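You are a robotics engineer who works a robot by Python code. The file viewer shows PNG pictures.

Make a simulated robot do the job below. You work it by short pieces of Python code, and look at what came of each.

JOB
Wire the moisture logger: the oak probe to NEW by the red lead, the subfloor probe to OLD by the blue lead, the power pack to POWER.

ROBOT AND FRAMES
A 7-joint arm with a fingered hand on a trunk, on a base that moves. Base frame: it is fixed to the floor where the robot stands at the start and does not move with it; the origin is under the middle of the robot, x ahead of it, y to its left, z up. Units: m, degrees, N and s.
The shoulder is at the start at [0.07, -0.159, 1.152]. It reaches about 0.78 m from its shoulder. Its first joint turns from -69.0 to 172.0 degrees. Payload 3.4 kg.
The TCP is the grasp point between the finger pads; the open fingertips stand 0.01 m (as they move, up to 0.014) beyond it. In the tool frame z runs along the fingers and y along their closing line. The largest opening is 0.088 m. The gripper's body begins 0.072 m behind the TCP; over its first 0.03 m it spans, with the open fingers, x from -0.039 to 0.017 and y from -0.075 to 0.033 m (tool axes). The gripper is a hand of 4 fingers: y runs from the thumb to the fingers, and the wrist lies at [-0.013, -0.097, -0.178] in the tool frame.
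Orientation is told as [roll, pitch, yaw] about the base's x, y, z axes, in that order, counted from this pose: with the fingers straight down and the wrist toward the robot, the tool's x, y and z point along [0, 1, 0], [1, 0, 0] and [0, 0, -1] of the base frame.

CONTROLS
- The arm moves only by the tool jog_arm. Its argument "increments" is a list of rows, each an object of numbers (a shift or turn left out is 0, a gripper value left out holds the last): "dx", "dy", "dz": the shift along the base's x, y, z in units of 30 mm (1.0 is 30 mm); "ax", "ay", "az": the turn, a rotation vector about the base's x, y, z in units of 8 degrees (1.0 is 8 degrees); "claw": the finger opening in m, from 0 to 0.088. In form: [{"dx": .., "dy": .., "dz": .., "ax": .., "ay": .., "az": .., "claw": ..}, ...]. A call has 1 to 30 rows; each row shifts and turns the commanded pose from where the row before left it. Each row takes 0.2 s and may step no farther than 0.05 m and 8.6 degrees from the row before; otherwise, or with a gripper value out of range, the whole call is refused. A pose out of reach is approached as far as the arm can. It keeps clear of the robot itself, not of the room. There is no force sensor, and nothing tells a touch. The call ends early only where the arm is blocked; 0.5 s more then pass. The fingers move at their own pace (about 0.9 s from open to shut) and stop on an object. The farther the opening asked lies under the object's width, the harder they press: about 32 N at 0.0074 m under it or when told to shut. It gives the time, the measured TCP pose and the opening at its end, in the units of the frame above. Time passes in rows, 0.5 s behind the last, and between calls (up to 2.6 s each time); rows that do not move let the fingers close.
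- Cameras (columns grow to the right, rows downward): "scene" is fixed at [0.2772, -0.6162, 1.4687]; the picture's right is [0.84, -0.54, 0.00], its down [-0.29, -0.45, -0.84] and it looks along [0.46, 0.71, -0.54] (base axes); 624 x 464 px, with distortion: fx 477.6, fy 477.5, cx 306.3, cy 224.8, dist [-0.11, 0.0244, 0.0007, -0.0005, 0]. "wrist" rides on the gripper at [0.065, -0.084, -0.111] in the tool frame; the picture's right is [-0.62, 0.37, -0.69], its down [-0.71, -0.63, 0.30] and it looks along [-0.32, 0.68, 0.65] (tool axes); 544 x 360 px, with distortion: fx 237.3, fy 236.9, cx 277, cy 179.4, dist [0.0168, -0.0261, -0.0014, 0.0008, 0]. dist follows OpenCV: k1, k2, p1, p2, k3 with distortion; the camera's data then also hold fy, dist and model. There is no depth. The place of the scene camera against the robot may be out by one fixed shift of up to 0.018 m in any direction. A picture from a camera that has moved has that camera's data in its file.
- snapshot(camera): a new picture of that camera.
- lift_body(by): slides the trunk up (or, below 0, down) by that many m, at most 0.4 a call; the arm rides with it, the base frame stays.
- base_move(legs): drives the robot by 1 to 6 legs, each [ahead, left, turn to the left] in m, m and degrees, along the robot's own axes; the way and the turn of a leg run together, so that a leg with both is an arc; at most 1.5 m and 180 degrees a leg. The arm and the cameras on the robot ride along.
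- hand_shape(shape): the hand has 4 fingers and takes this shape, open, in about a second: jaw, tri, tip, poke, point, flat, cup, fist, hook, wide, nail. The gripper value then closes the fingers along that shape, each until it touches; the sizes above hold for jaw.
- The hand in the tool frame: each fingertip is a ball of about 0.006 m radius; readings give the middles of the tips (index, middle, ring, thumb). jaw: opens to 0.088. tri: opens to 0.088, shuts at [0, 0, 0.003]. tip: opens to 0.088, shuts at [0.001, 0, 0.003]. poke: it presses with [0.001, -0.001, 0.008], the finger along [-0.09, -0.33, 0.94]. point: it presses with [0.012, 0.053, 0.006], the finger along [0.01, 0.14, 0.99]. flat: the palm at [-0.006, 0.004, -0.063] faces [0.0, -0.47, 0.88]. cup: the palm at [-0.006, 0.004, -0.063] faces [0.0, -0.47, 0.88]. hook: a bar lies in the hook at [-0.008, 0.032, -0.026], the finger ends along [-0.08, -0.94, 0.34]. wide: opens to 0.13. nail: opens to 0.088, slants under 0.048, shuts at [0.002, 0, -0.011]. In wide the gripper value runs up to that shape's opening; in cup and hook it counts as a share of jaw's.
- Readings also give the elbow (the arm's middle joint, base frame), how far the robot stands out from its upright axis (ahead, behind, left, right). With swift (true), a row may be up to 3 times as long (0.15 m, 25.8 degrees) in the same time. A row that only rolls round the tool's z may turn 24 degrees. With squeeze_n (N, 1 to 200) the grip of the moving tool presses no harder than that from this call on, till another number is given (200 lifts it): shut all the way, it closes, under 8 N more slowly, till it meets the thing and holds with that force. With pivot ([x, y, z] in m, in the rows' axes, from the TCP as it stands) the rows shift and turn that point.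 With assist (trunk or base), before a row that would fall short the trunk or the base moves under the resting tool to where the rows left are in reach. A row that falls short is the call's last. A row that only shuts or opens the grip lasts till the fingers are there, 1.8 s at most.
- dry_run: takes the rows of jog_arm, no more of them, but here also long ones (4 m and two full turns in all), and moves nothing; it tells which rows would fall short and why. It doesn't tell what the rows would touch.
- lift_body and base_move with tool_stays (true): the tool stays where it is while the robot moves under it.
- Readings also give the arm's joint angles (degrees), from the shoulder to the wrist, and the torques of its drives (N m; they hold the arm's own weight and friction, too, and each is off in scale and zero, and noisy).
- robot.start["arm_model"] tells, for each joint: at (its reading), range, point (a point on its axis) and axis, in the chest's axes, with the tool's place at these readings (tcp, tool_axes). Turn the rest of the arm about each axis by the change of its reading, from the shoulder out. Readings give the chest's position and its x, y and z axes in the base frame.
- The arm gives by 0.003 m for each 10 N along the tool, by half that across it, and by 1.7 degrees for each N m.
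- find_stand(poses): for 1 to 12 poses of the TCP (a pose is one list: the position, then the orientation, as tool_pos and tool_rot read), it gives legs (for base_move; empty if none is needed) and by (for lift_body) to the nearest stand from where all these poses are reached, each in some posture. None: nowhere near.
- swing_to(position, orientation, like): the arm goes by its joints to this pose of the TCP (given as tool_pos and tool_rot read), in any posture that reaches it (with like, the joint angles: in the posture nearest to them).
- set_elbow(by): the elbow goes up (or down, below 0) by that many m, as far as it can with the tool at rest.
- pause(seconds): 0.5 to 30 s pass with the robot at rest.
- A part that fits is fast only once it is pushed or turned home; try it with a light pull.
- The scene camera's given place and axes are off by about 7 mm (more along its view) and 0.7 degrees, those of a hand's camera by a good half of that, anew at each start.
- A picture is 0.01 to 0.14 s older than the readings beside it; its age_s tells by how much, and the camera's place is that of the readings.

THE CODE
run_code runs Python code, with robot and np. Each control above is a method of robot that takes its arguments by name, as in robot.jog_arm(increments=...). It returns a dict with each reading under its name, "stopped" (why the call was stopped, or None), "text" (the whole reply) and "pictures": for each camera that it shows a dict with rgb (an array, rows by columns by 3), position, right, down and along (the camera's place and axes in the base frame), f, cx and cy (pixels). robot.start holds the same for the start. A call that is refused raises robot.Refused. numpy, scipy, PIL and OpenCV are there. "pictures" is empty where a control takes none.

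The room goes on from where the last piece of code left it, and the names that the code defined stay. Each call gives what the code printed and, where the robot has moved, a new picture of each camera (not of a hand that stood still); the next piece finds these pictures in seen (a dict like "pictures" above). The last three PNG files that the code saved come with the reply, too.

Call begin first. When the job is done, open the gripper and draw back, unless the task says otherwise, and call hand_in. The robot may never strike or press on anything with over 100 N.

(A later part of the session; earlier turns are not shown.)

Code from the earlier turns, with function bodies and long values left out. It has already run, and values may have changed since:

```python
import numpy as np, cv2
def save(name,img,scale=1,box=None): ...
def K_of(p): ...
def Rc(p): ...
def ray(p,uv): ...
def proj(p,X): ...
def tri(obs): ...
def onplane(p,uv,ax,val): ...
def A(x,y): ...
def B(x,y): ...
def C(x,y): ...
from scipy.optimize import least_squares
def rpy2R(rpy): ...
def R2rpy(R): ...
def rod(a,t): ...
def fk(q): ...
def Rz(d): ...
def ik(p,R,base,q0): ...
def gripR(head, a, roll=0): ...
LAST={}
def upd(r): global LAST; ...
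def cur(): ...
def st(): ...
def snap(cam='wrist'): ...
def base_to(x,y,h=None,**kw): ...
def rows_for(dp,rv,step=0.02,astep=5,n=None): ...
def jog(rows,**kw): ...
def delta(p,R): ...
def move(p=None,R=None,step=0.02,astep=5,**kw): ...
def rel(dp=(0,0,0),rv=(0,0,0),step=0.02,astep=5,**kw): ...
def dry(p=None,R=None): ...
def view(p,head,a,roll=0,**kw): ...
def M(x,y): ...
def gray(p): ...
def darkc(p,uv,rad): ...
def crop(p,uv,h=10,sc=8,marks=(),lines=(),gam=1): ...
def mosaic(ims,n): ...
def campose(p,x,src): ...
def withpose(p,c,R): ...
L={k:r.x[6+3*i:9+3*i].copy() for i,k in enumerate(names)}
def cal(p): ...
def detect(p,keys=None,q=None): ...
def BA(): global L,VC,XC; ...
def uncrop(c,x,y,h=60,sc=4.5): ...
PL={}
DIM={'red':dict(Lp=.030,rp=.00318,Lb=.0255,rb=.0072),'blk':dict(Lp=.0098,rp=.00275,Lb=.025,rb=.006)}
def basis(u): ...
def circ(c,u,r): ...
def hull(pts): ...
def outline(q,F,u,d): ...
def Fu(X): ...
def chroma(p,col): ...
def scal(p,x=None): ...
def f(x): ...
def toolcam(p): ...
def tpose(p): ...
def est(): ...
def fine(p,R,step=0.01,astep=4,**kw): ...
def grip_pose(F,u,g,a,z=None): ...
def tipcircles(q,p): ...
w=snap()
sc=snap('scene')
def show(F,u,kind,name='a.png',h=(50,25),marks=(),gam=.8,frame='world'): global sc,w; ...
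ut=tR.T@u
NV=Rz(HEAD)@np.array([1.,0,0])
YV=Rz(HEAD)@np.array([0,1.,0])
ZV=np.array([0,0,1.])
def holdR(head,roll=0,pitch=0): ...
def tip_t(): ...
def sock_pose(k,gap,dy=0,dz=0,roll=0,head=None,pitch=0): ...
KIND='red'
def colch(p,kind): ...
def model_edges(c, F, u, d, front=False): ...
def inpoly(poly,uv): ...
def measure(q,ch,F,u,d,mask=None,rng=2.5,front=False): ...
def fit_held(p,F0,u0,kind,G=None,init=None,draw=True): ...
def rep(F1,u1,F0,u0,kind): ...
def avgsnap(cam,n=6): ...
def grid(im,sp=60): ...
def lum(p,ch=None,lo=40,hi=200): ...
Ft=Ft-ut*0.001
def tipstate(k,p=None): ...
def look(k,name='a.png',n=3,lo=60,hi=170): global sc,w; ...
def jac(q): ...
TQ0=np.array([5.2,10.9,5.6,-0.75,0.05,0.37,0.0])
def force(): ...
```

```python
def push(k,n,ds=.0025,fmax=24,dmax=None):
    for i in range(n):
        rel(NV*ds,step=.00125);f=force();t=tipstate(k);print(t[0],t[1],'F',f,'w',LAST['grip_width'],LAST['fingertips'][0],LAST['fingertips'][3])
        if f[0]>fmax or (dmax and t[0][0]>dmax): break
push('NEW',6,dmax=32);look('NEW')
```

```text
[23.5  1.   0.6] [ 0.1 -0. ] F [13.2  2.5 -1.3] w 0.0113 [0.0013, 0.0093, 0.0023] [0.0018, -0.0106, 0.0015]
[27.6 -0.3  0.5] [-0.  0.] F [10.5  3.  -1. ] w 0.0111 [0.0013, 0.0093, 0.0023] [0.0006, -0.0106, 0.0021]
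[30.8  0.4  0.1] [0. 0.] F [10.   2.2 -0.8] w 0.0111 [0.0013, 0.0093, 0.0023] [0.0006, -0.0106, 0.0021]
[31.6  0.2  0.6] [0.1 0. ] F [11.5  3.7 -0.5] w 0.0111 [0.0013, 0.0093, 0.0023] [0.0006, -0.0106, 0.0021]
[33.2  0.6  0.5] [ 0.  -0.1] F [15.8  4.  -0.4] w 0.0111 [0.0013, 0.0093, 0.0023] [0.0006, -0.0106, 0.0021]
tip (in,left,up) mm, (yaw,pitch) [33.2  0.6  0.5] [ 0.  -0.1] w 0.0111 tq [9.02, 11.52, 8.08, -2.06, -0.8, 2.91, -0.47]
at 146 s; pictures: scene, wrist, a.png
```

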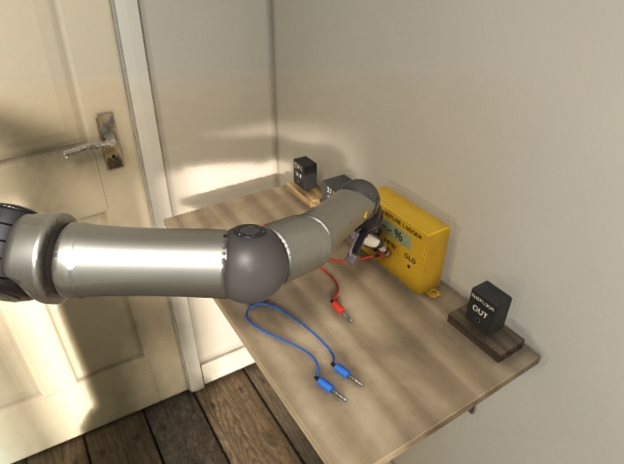

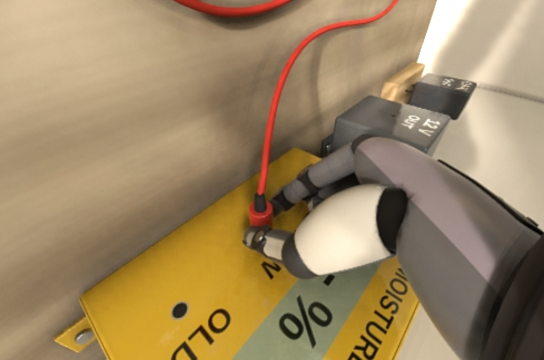

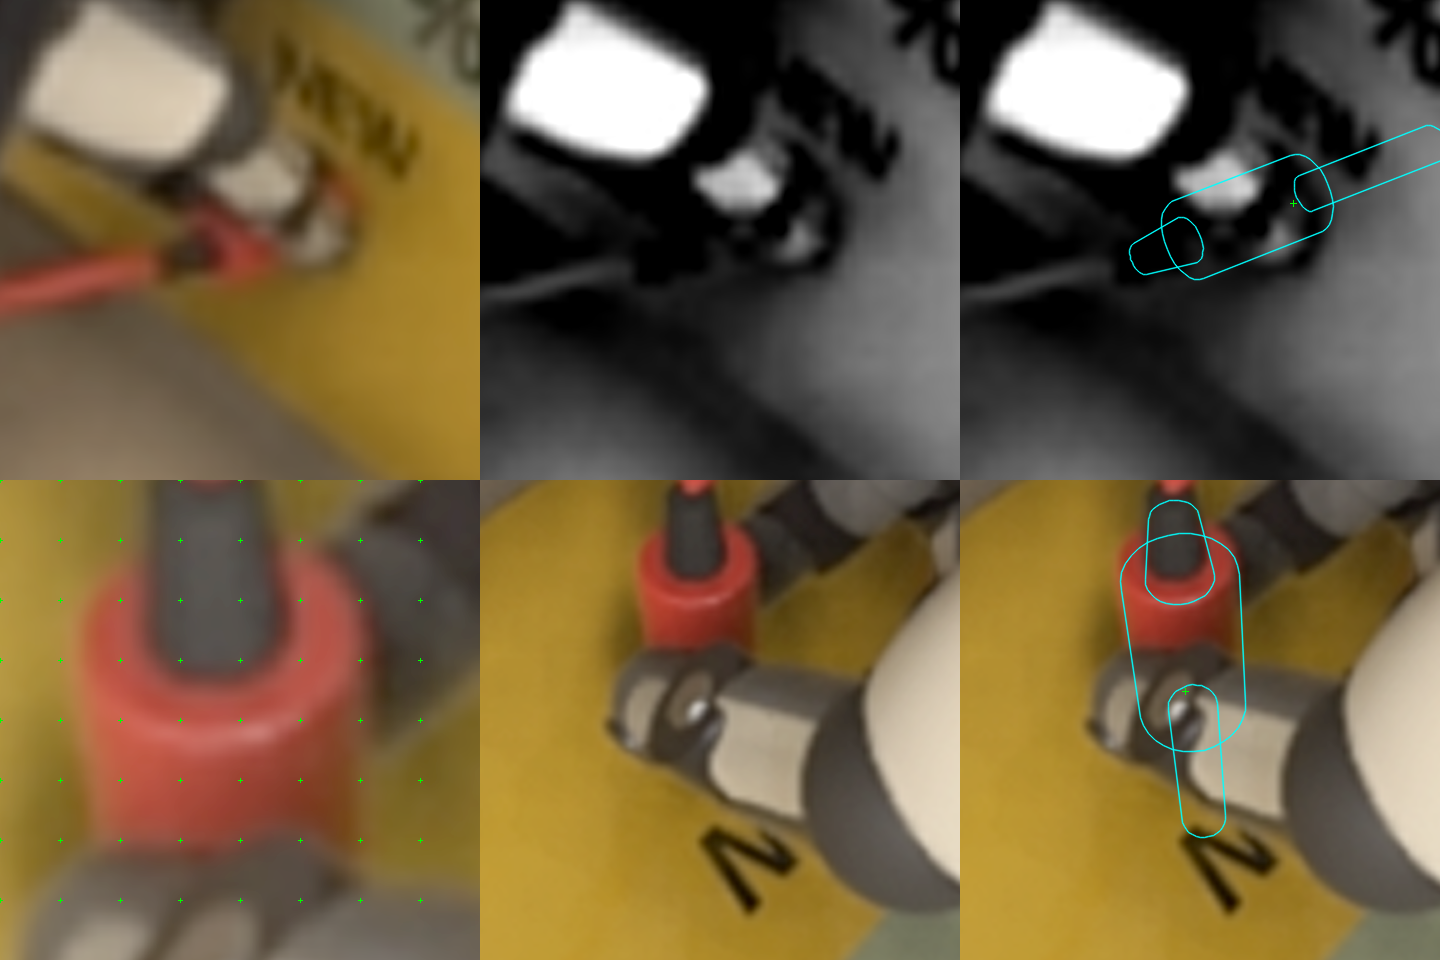

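```python
push('NEW',1,ds=.002)
def unload(k,ftarget=0.5,n=14,ds=.002):
    for i in range(n):
        f=force()
        if f[0]<=ftarget: break
        rel(-NV*min(ds,max(.0007,(f[0]-ftarget)*.0005))-YV*np.clip(f[1]*.0001,-.0004,.0004),step=.002);t=tipstate(k);print(t[0],'F',force())
unload('NEW',-3.0)
look('NEW')
```

```text
[33.7 -0.   0.2] [ 0.2 -0.1] F [18.2  3.9 -2.4] w 0.011 [0.0013, 0.0093, 0.0023] [0.0027, -0.011, 0.0017]
[33.9  0.8  0.7] F [15.6  4.  -2.8]
[34.1  0.7  0.3] F [11.4  1.6 -2.5]
[33.8  0.5  0.2] F [ 9.   1.4 -2.5]
[32.7 -0.9  0.5] F [ 4.5  1.3 -2.8]
[32.8  0.4  0.8] F [-2.1 -0.7 -2.4]
[31.1 -0.4  0.6] F [-2.6  0.7 -3. ]
[30.8 -0.5  0.4] F [-4.2 -0.1 -2.9]
tip (in,left,up) mm, (yaw,pitch) [30.8 -0.5  0.4] [0.1 0.4] w 0.0105 tq [3.33, 9.5, 3.59, 0.42, 0.46, -0.52, 0.18]
at 152 s; pictures: scene, wrist, a.png
```

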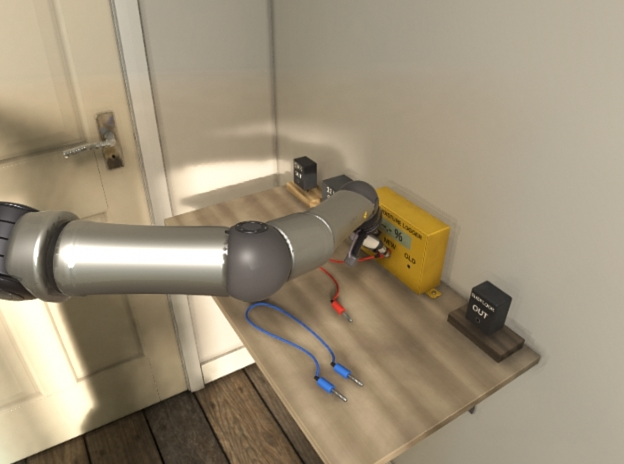

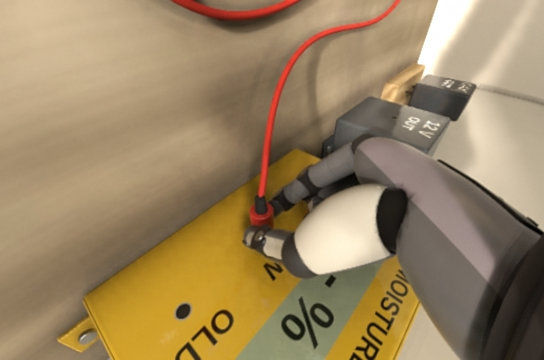

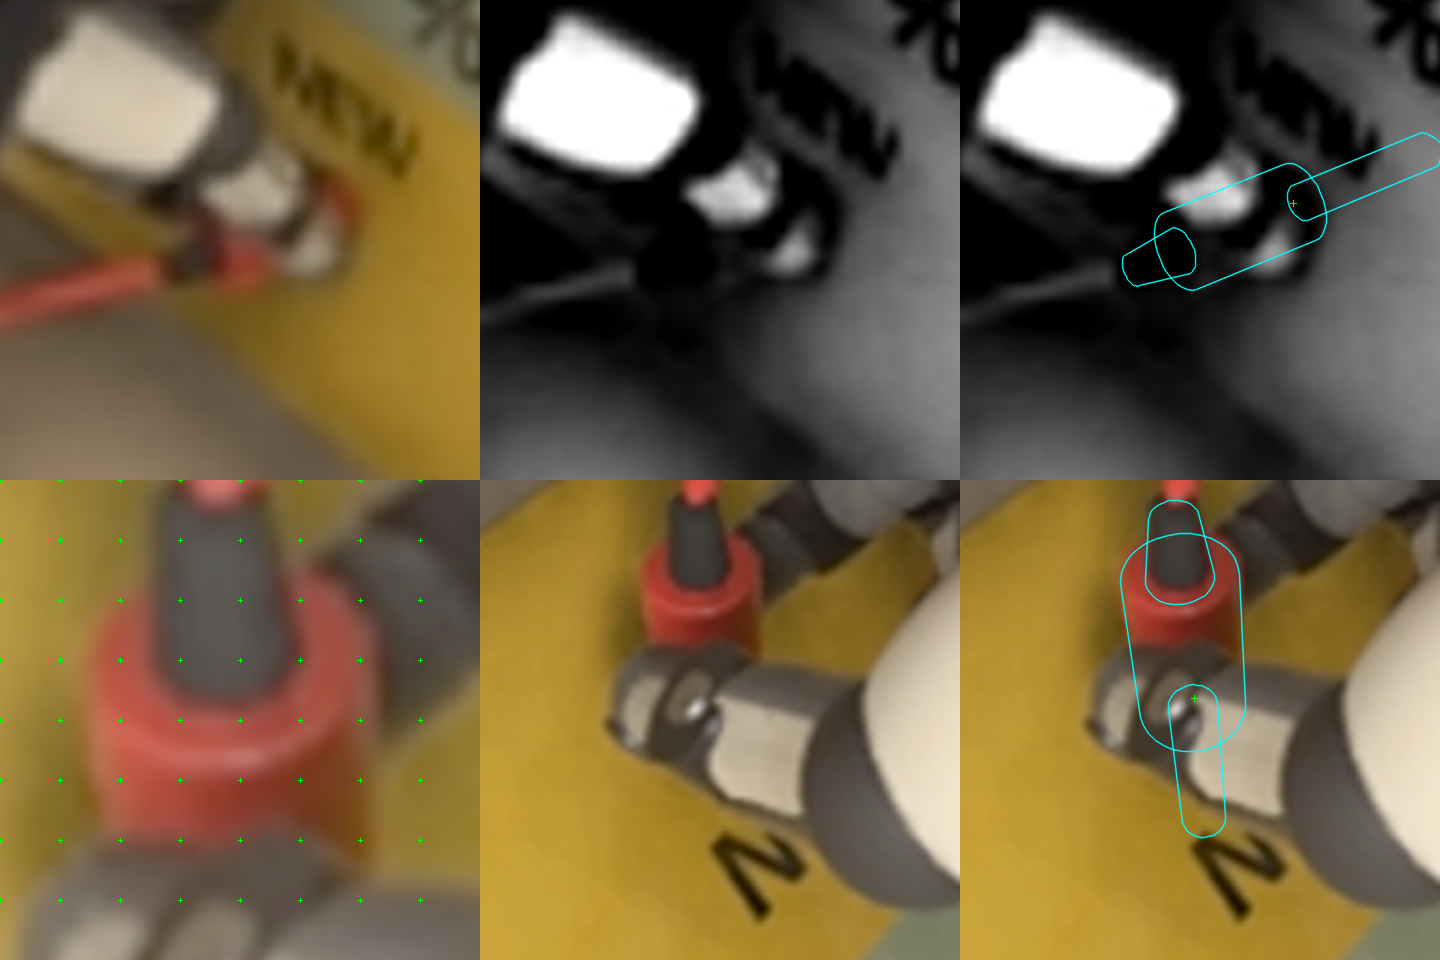

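```python
push('NEW',2,ds=.003,fmax=8)
unload('NEW',2.5)
def release():
    jog([{'claw':0.028},{},{}]);tR=cur()[1]
    rel(-tR[:,2]*0.03+np.array([0,0,.01]),step=.008);rel([-0.02,0,0.03],step=.015);st()
release()
move([0.775,-0.10,0.96],gripR(-65,20),step=.015);st()
def inspect(k,kind,name='a.png',h=35):
    global w,sc
    w=avgsnap('wrist',2);sc=avgsnap('scene',3);ims=[]
    for c,hh in ((cal(w),h),(scal(sc),18)):
        m=proj(c,L[k]-NV*.012);ims.append([crop(c,m,h=hh,sc=250/hh,gam=.8),crop(c,m,h=hh,sc=250/hh,gam=.8,lines=outline(c,L[k],NV,DIM[kind])[::2])])
    save(name,mosaic([ims[0][0],ims[1][0],ims[0][1],ims[1][1]],2))
inspect('NEW','red')
```

```text
[31.6 -0.8  0.9] [0.1 0.2] F [-0.4  1.1 -2.9] w 0.0104 [0.002, 0.0103, 0.0031] [0.0022, -0.0116, 0.0015]
[33.6 -0.2 -0.2] [0.1 0.1] F [ 4.7  0.7 -2.9] w 0.0104 [0.0007, 0.0087, 0.0032] [0.0029, -0.0104, 0.0023]
[33.6 -0.1 -0.2] F [ 4.2  1.2 -3.9]
[33.5 -0.  -0.2] F [ 3.6  1.5 -3.8]
[33.5  0.  -0.1] F [ 2.5  1.4 -2.9]
t 158.9 pos [0.8141, -0.0332, 0.9613] rot [-40.4, 20.0, 88.0] w 0.0266 q [42.7, 98.5, 127.3, 85.7, -89.7, -42.3, -65.3] elbow [0.4628, -0.2323, 1.1751] stop None
t 162.4 pos [0.7743, -0.1008, 0.9594] rot [-20.1, 0.2, 25.0] w 0.0266 q [46.5, 109.4, 117.7, 97.3, -114.0, -46.8, 27.1] elbow [0.4326, -0.2605, 1.2043] stop None
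at 162 s; pictures: scene, wrist, a.png
```

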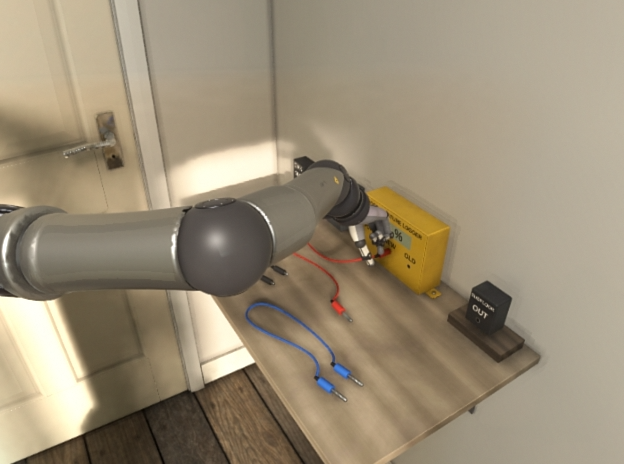

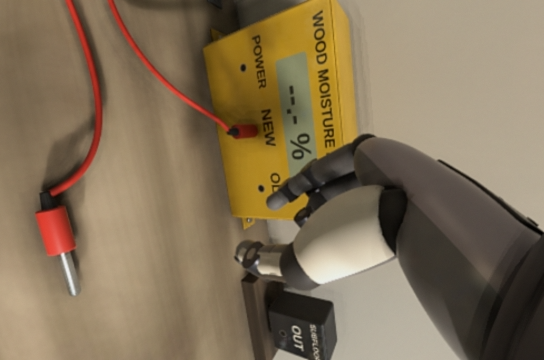

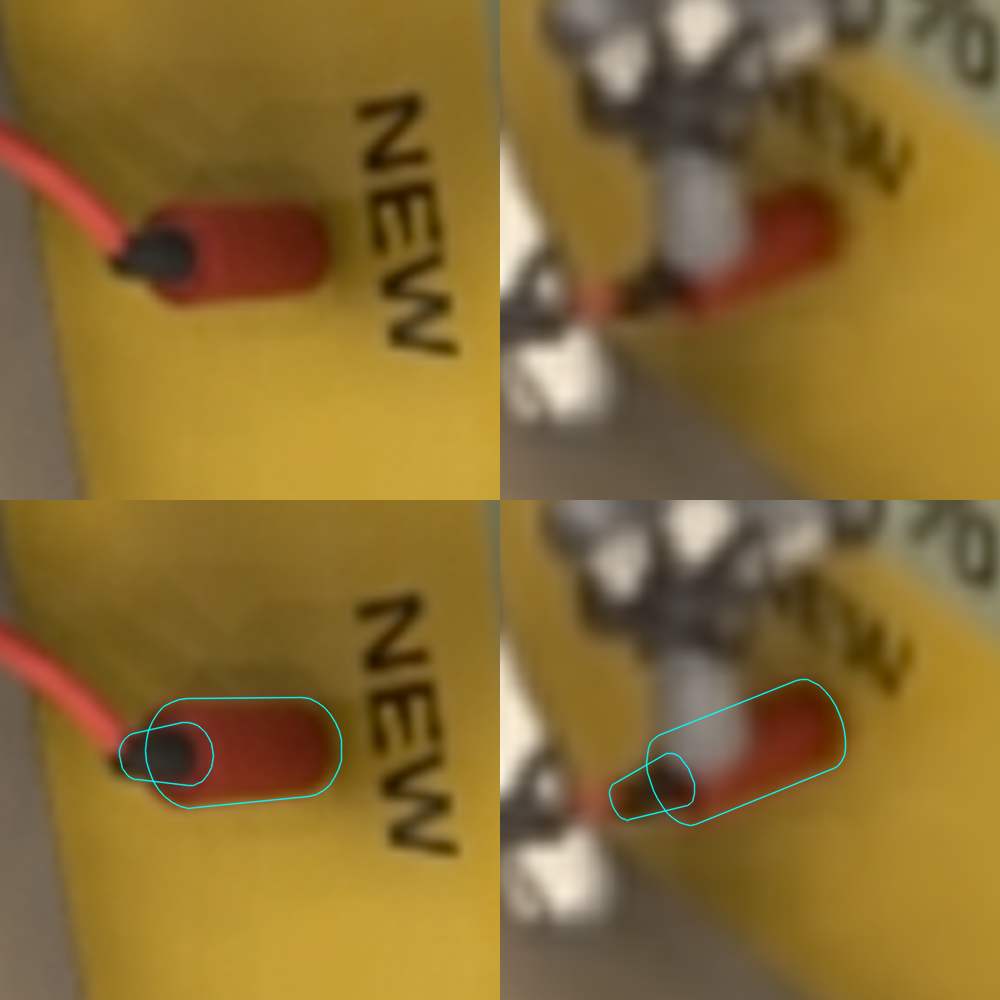

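```python
w1=w
move([0.72,-0.10,0.96],gripR(-75,25),step=.015);w2=snap()
move([0.68,0.02,1.03],gripR(-40,15),step=.02);w3=snap();st()
F,u=Fu(PL['red2']);u[2]=0;u/=np.linalg.norm(u);F=F.copy();F[2]=.857
CR={}
ims=[]
for i,p in enumerate((w1,w2,w3)):
    q=cal(p);CR[i]=np.round(proj(q,F));ims.append(crop(q,CR[i],h=60,sc=4.5,lines=outline(q,F,u,DIM['red'])))
save('a.png',mosaic(ims,3))
```

```text
t 165.8 pos [0.6799, 0.0201, 1.0302] rot [-15.4, -0.2, 50.0] w 0.0266 q [52.8, 112.3, 128.7, 116.8, -99.4, -53.5, 12.7] elbow [0.4154, -0.2656, 1.2124] stop None
at 166 s; pictures: scene, wrist, a.png
```

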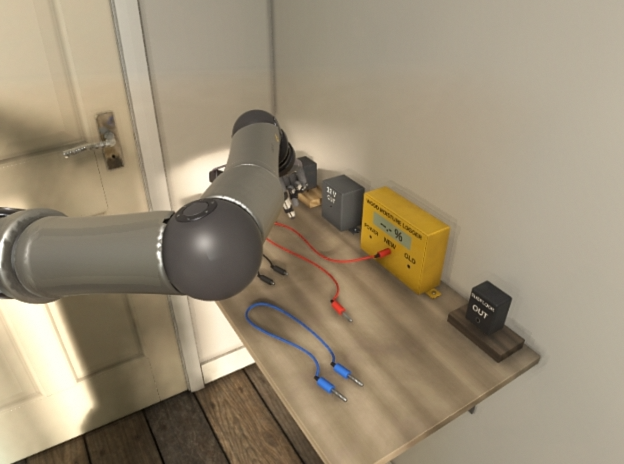

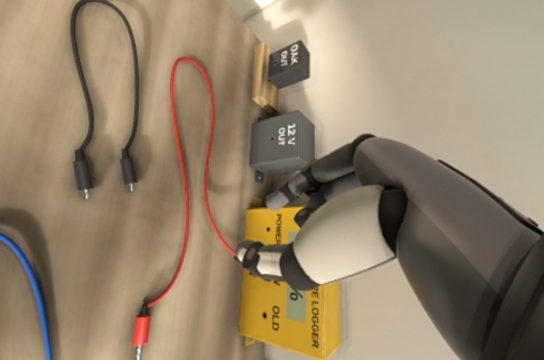

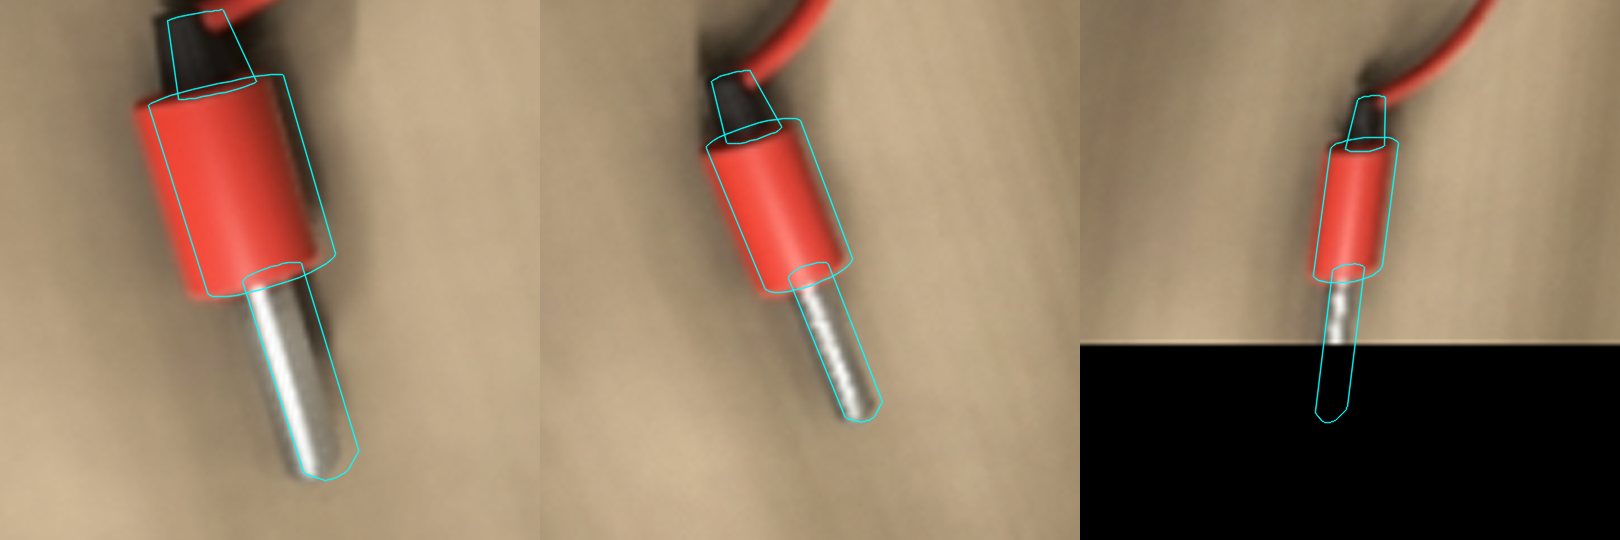

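```python
def tri_pts(ps,cs,pts,h=60,sc=4.5):
    X=[]
    for row in pts:
        x,e=tri([(cal(ps[i]),uncrop(cs[i],*xy,h,sc)) for i,xy in enumerate(row) if xy is not None]);print(x,e);X.append(x)
    return np.array(X)
X=tri_pts((w1,w2,w3),CR,[[(314,480),(858,422),None],[(254,275),(802,279),(1345,274)],[(202,90),(748,136),(1360,146)]])
u=X[0]-X[2];u[2]=0;u/=np.linalg.norm(u);F=X[1].copy();F[2]=0.8567
gp,gR=grip_pose(F,u,0.015,40,0.8572);print(gp,R2rpy(gR))
move(gp+[0,0,0.06],gR);st()
fine(gp+[0,0,0.018],gR);st()
show(F,u,'red')
```

```text
[ 0.7063 -0.1268  0.8595] [0.0, 0.0]
[ 0.7071 -0.0971  0.8613] [0.5, 0.5, 0.3]
[ 0.7092 -0.0723  0.8586] [0.0, 0.2, 0.1]
[ 0.7087 -0.0808  0.8593] [-40.       0.      -3.0916]
t 168.9 pos [0.7087, -0.0812, 0.9197] rot [-40.2, 0.2, -3.3] w 0.0266 q [44.8, 91.4, 119.1, 105.9, -141.8, -95.6, 59.9] elbow [0.48, -0.2175, 1.1438] stop None
t 170.3 pos [0.709, -0.0807, 0.8784] rot [-39.7, 0.1, -3.1] w 0.0266 q [42.9, 88.5, 114.9, 103.0, -144.3, -91.5, 64.6] elbow [0.4874, -0.2069, 1.1346] stop None
at 170 s; pictures: scene, wrist, a.png
```

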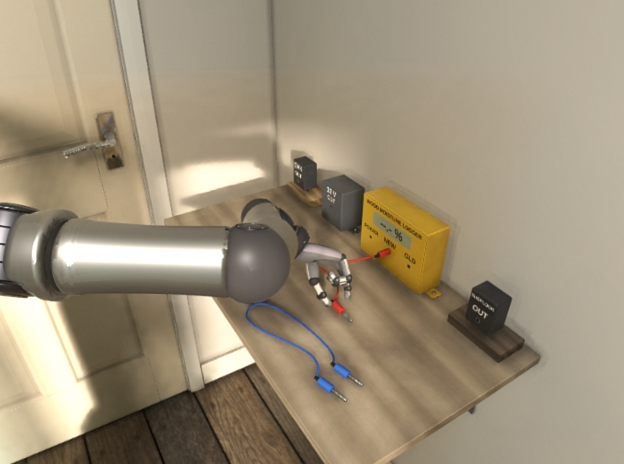

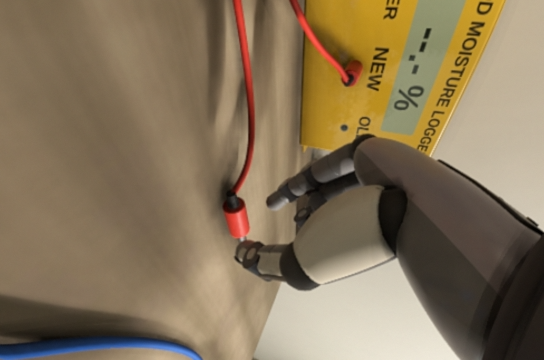

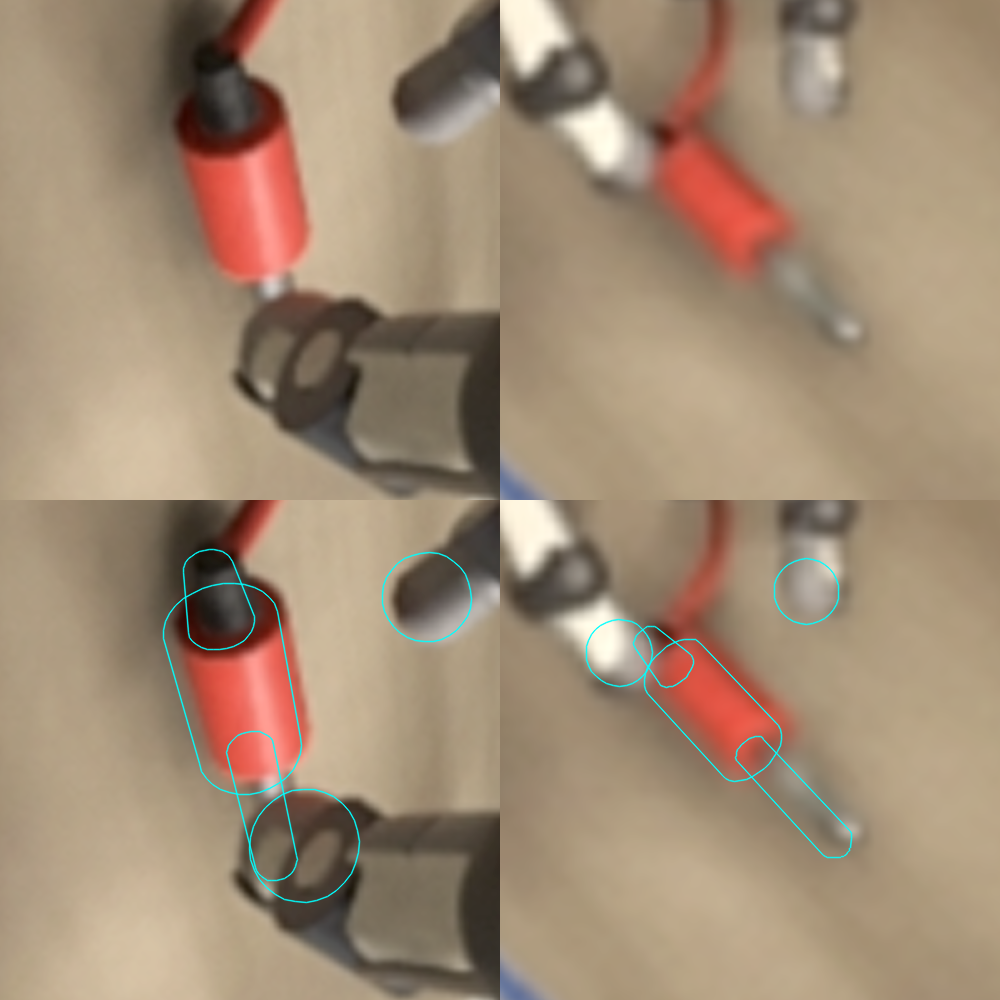

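```python
def plane_pts(ps,cs,pts,z,h=60,sc=4.5):
    X=[]
    for row in pts:
        xs=np.array([onplane(cal(ps[i]),uncrop(cs[i],*xy,h,sc),2,z) for i,xy in enumerate(row) if xy is not None]);print(xs[:,:2].ravel());X.append(xs.mean(0))
    return np.array(X)
X=plane_pts((w1,w2,w3),CR,[[(314,480),(858,422),None],[(254,275),(802,279),(1345,274)],[(202,90),(748,136),(1360,146)]],0.8563)
u=X[0]-X[2];u[2]=0;u/=np.linalg.norm(u);F=X[1].copy()
gp,gR=grip_pose(F,u,0.015,40,0.8572);print(gp,R2rpy(gR))
fine(gp+[0,0,0.008],gR,step=.005);fine(gp,gR,step=.004);st()
show(F,u,'red')
```

```text
[ 0.7071 -0.1282  0.7079 -0.1288]
[ 0.7086 -0.098   0.7092 -0.0994  0.7102 -0.0995]
[ 0.7098 -0.0725  0.7105 -0.0731  0.7105 -0.0729]
[ 0.7108 -0.0827  0.8593] [-40.       0.      -2.8403]
t 172.1 pos [0.7107, -0.0836, 0.8596] rot [-40.1, 0.5, -3.2] w 0.0266 q [42.1, 87.2, 113.2, 101.2, -145.2, -89.9, 65.7] elbow [0.4843, -0.2023, 1.128] stop None
at 172 s; pictures: scene, wrist, a.png
```

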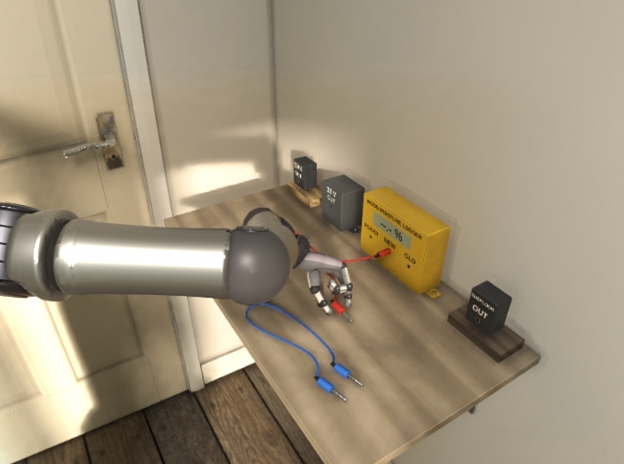

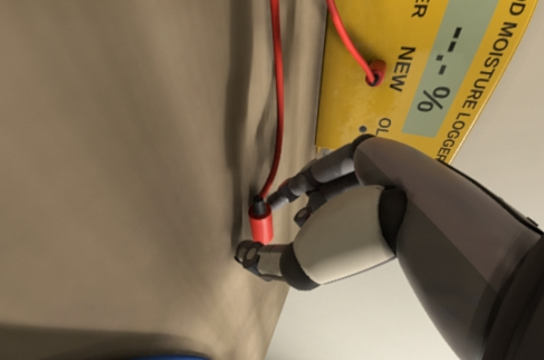

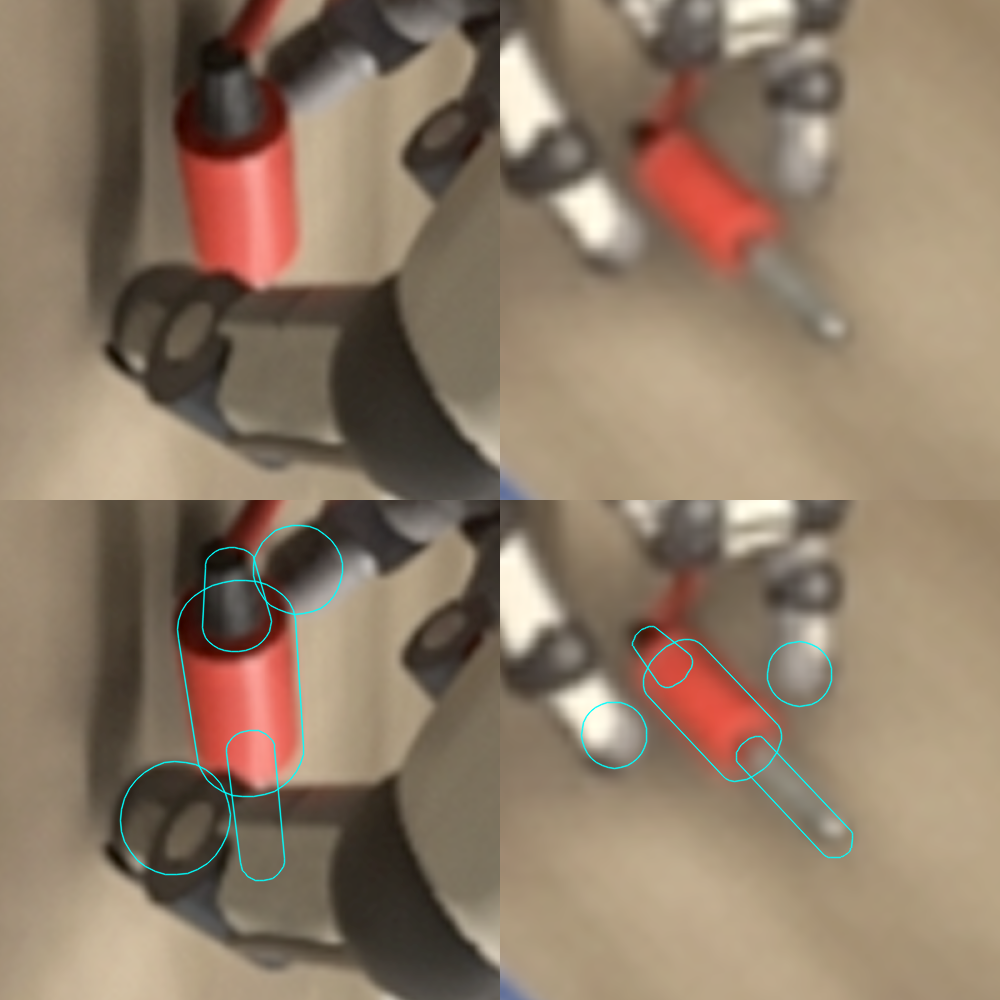

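```python
F=F-u*0.001
def grab(F,u,kind,n=20):
    global Ft,ut,KIND,REF
    jog([{'claw':0.0}],squeeze_n=n);jog([{'claw':0.0},{},{},{}]);st();print(LAST['fingertips'])
    show(F,u,kind,'a.png');tp,tR=tpose(w);Ft=tR.T@(F-tp);ut=tR.T@u;KIND=kind;REF=w;print(Ft,ut)
grab(F,u,'red')
rel([0,0,0.05],step=0.008);st()
show(Ft,ut,'red','b.png',frame='tool')
```

```text
t 174.7 pos [0.7089, -0.0842, 0.8586] rot [-40.0, 0.4, -3.0] w 0.0119 q [42.1, 87.2, 113.1, 101.2, -145.2, -89.8, 65.8] elbow [0.4843, -0.2023, 1.128] stop None
[[0.001, 0.0097, 0.003], [-0.0072, -0.0026, -0.0494], [-0.0202, -0.004, -0.0538], [-0.0001, -0.0132, 0.0017]]
[-0.0095  0.0003  0.0112] [-0.7659  0.0041  0.6429]
t 176.6 pos [0.7097, -0.0826, 0.9112] rot [-40.0, 0.4, -3.0] w 0.0102 q [47.1, 91.2, 115.3, 105.3, -142.1, -94.2, 60.7] elbow [0.4796, -0.2138, 1.144] stop None
at 177 s; pictures: scene, wrist, a.png, b.png
```

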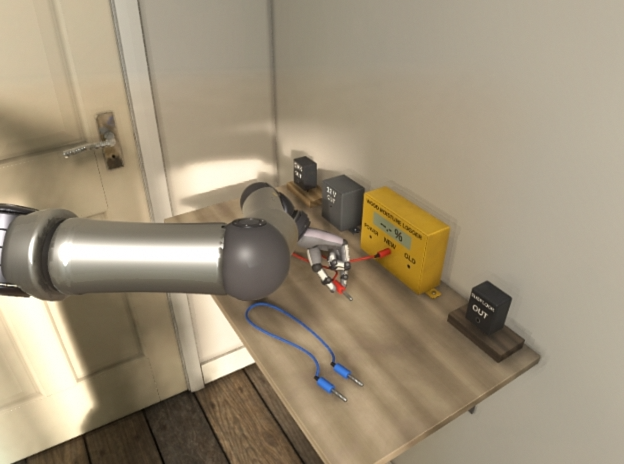

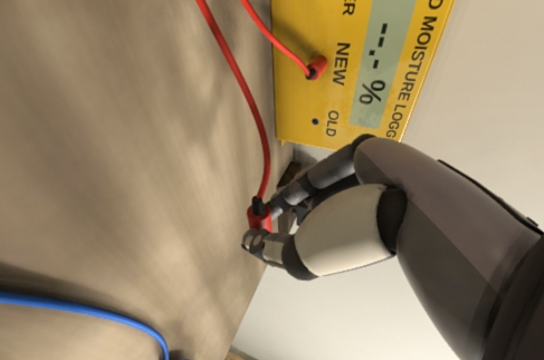

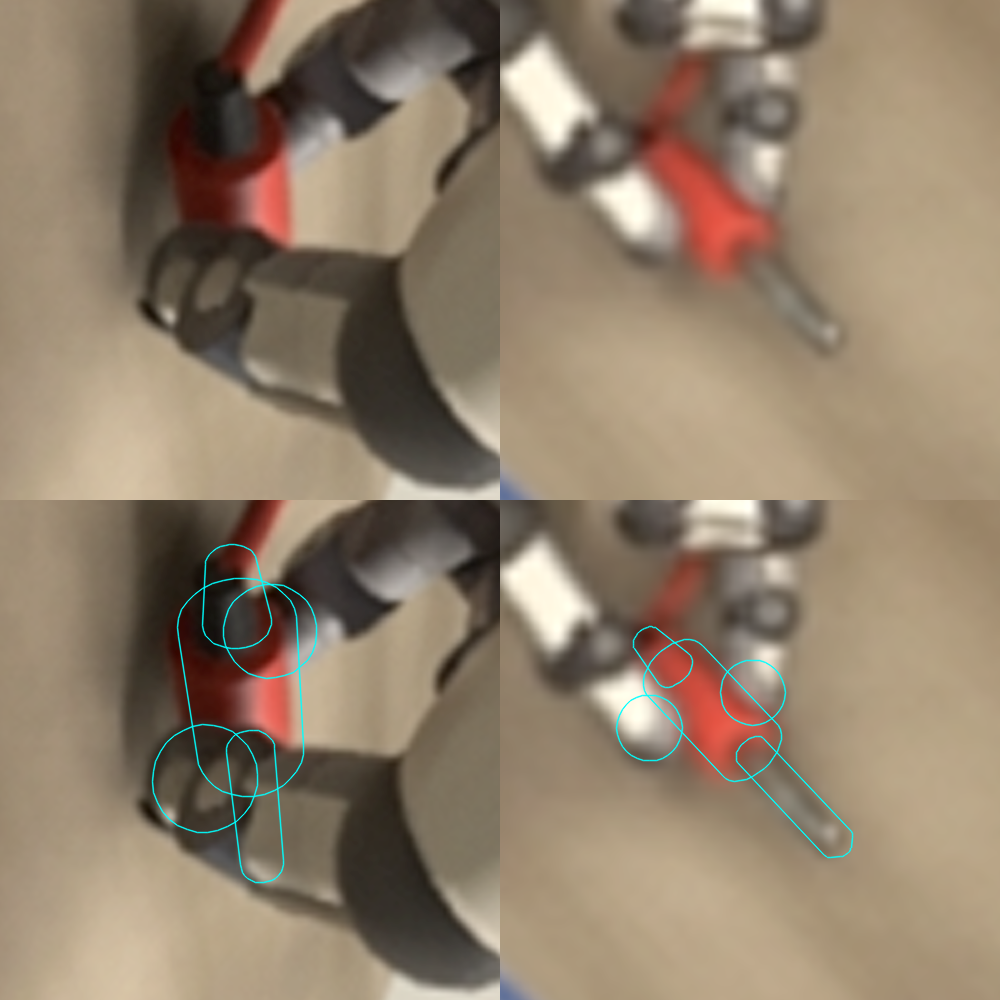

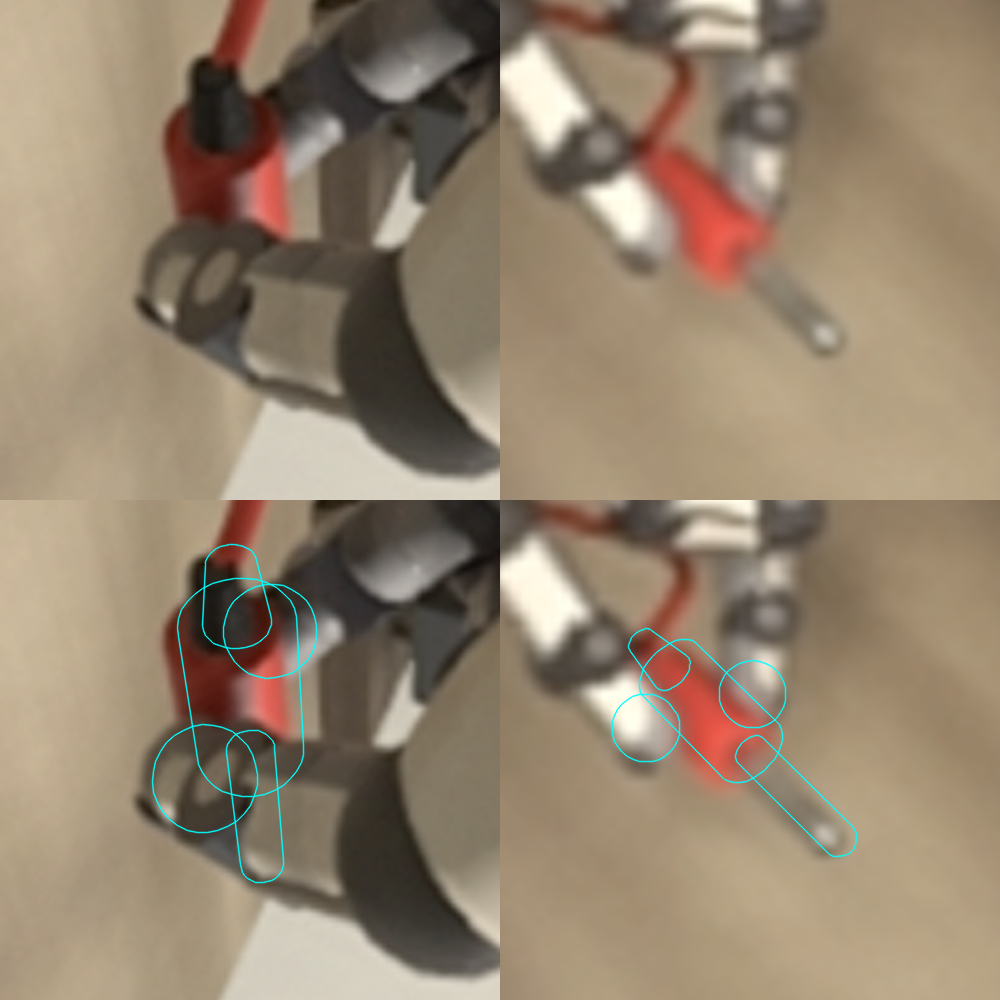

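```python
HV=[]
def held_view():
    w=avgsnap('wrist',2);sc=avgsnap('scene',3);HV.append((w,sc))
def held_sheet(name='a.png',ids=None,over=True):
    global HC
    ids=ids or range(len(HV));ims=[];ims2=[];HC={}
    for i in ids:
        w,sc=HV[i];tp,tR=tpose(w);qs=scal(sc);Fw,uw=tp+tR@Ft,tR@ut;c=proj(qs,Fw+uw*.005);HC[i]=c
        ims.append(crop(qs,c,h=20,sc=10,gam=.8));ims2.append(crop(qs,c,h=20,sc=10,gam=.8,lines=outline(qs,Fw,uw,DIM[KIND])))
    w=HV[list(ids)[-1]][0];q=toolcam(w)
    ims.append(crop(q,(260,218),h=25,sc=8,gam=.6));ims2.append(crop(q,(260,218),h=25,sc=8,gam=.6,lines=outline(q,Ft,ut,DIM[KIND])))
    save(name,mosaic(ims+ims2,len(ims)))
move([0.71,-0.05,0.99],holdR(-95,0),step=.015);held_view();st()
move([0.71,0.03,1.02],holdR(-60,-25),step=.015);held_view();st()
move([0.71,0.12,1.02],holdR(-60,10),step=.015);held_view();st()
held_sheet()
```

```text
t 178.3 pos [0.7098, -0.0502, 0.988] rot [-40.4, -0.1, -5.2] w 0.0102 q [57.2, 86.7, 121.0, 105.0, -141.9, -108.5, 52.0] elbow [0.4883, -0.1958, 1.14] stop None
t 180.6 pos [0.7096, 0.0305, 1.0196] rot [-39.5, 24.8, 30.0] w 0.0105 q [70.8, 76.1, 120.2, 97.1, -129.9, -106.0, 10.2] elbow [0.5078, -0.1518, 1.1314] stop None
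t 182.5 pos [0.7117, 0.1171, 1.0219] rot [-39.9, -9.9, 29.5] w 0.0113 q [68.2, 72.9, 114.3, 111.2, -155.1, -96.6, 40.6] elbow [0.5154, -0.1373, 1.1191] stop None
at 182 s; pictures: scene, wrist, a.png
```

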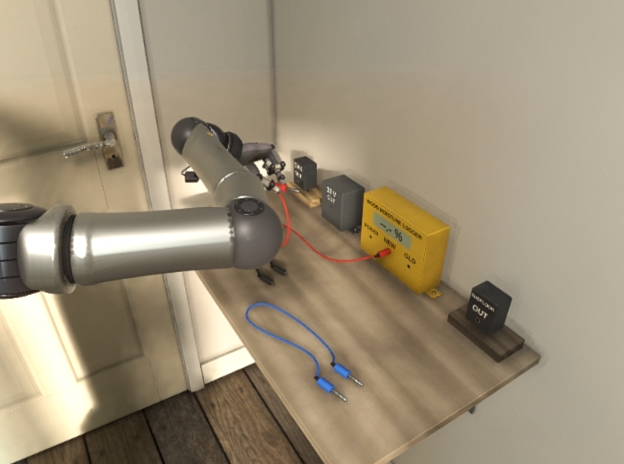

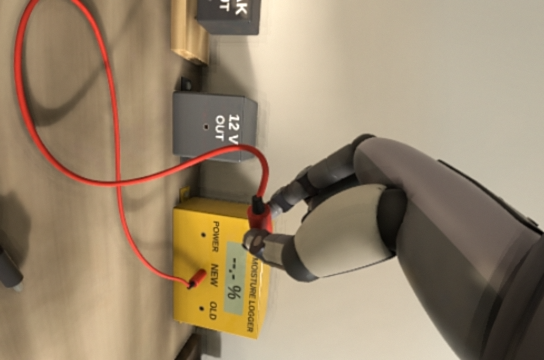

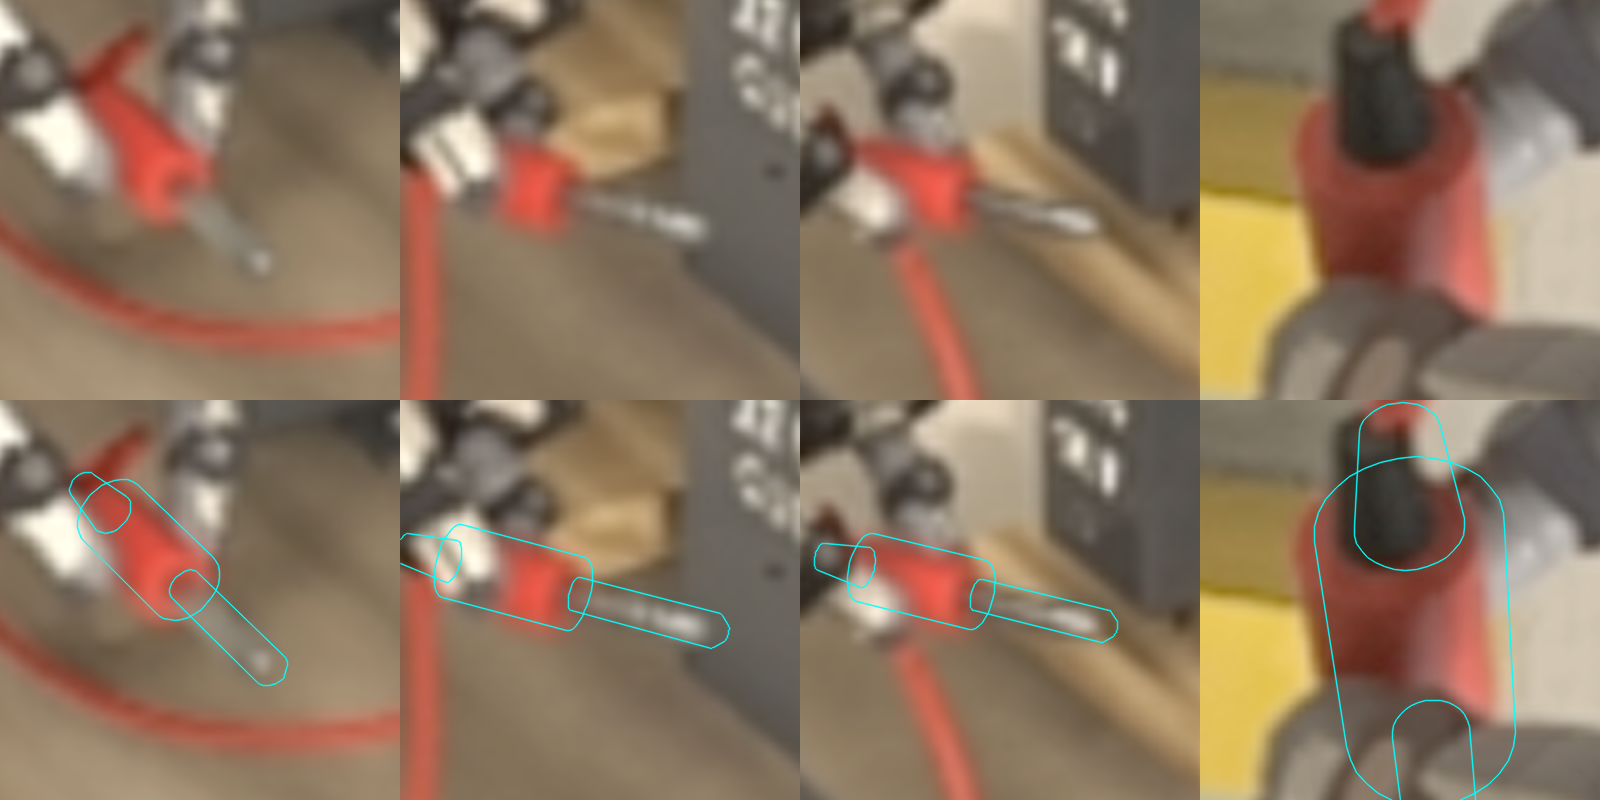

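```python
def fit_manual(sobs,wobs,G=None,sg=.001,prior_ang=.08,wview=None):
    # sobs: {view:[(s,x,y,sigma_px)]} in sheet px ; wobs:[(s,x,y,sigma)] in wrist panel px
    global Ft,ut
    a,b=basis(ut);ids=list(sobs);q=toolcam(HV[-1][0])
    def pose(x):
        u=ut+a*x[3]+b*x[4];return Ft+x[:3],u/np.linalg.norm(u)
    def f(x):
        F1,u1=pose(x);res=[]
        for j,i in enumerate(ids):
            w,sc=HV[i];tp,tR=tpose(w);qs=scal(sc);e=x[5+3*j:8+3*j];res+=list(e/.0006)
            for s_,px,py,sg_ in sobs[i]: res+=list((proj(qs,tp+e+tR@(F1+u1*s_))-uncrop(HC[i],px,py,20,10))/sg_)
        for s_,px,py,sg_ in wobs: res+=list((proj(q,F1+u1*s_)-uncrop((260,218),px,py,25,8))/sg_)
        if G is not None: d=G-F1;res+=list((d-u1*(d@u1))/sg)
        return np.r_[res,x[3:5]/prior_ang,x[:3]/.01]
    r=least_squares(f,np.zeros(5+3*len(ids)),x_scale=.001);F1,u1=pose(r.x);rep(F1,u1,Ft,ut,KIND);print(np.round(r.fun,1));Ft,ut=F1,u1;print(Ft,ut)
Gm=np.mean([(h[0]['tips'][0]+h[0]['tips'][3])/2 for h in HV],0);print(Gm)
fit_manual({0:[(.03,272,272,.4),(0,183,192,.4)],1:[(.03,310,230,.4),(0,170,197,.4)],2:[(.03,302,224,.4),(0,172,197,.4)]},[(-.0255,186,138,.4),(-.0355,174,35,.8)],Gm)
held_sheet()
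```

```text
[ 0.001  -0.0012  0.0025]
tip shift fwd,left,up mm [-0.4 -1.7  0.9] yaw,pitch-up [-0.1  2. ]
[ 0.7 -0.8 -0.3 -0.3  0.4 -0.9 -0.8 -0.8  0.3 -0.4  1.9 -0.1 -0.8 -0.4 -0.2  0.5  0.5  1.   0.7 -0.4  0.1  0.3 -0.7 -0.4  0.6 -0.3  0.2 -0.3  0.1  0.4  0.
 -0.2 -0. ]
[-0.0092 -0.0013  0.011 ] [-0.788   0.0024  0.6157]
at 182 s; pictures: a.png
```

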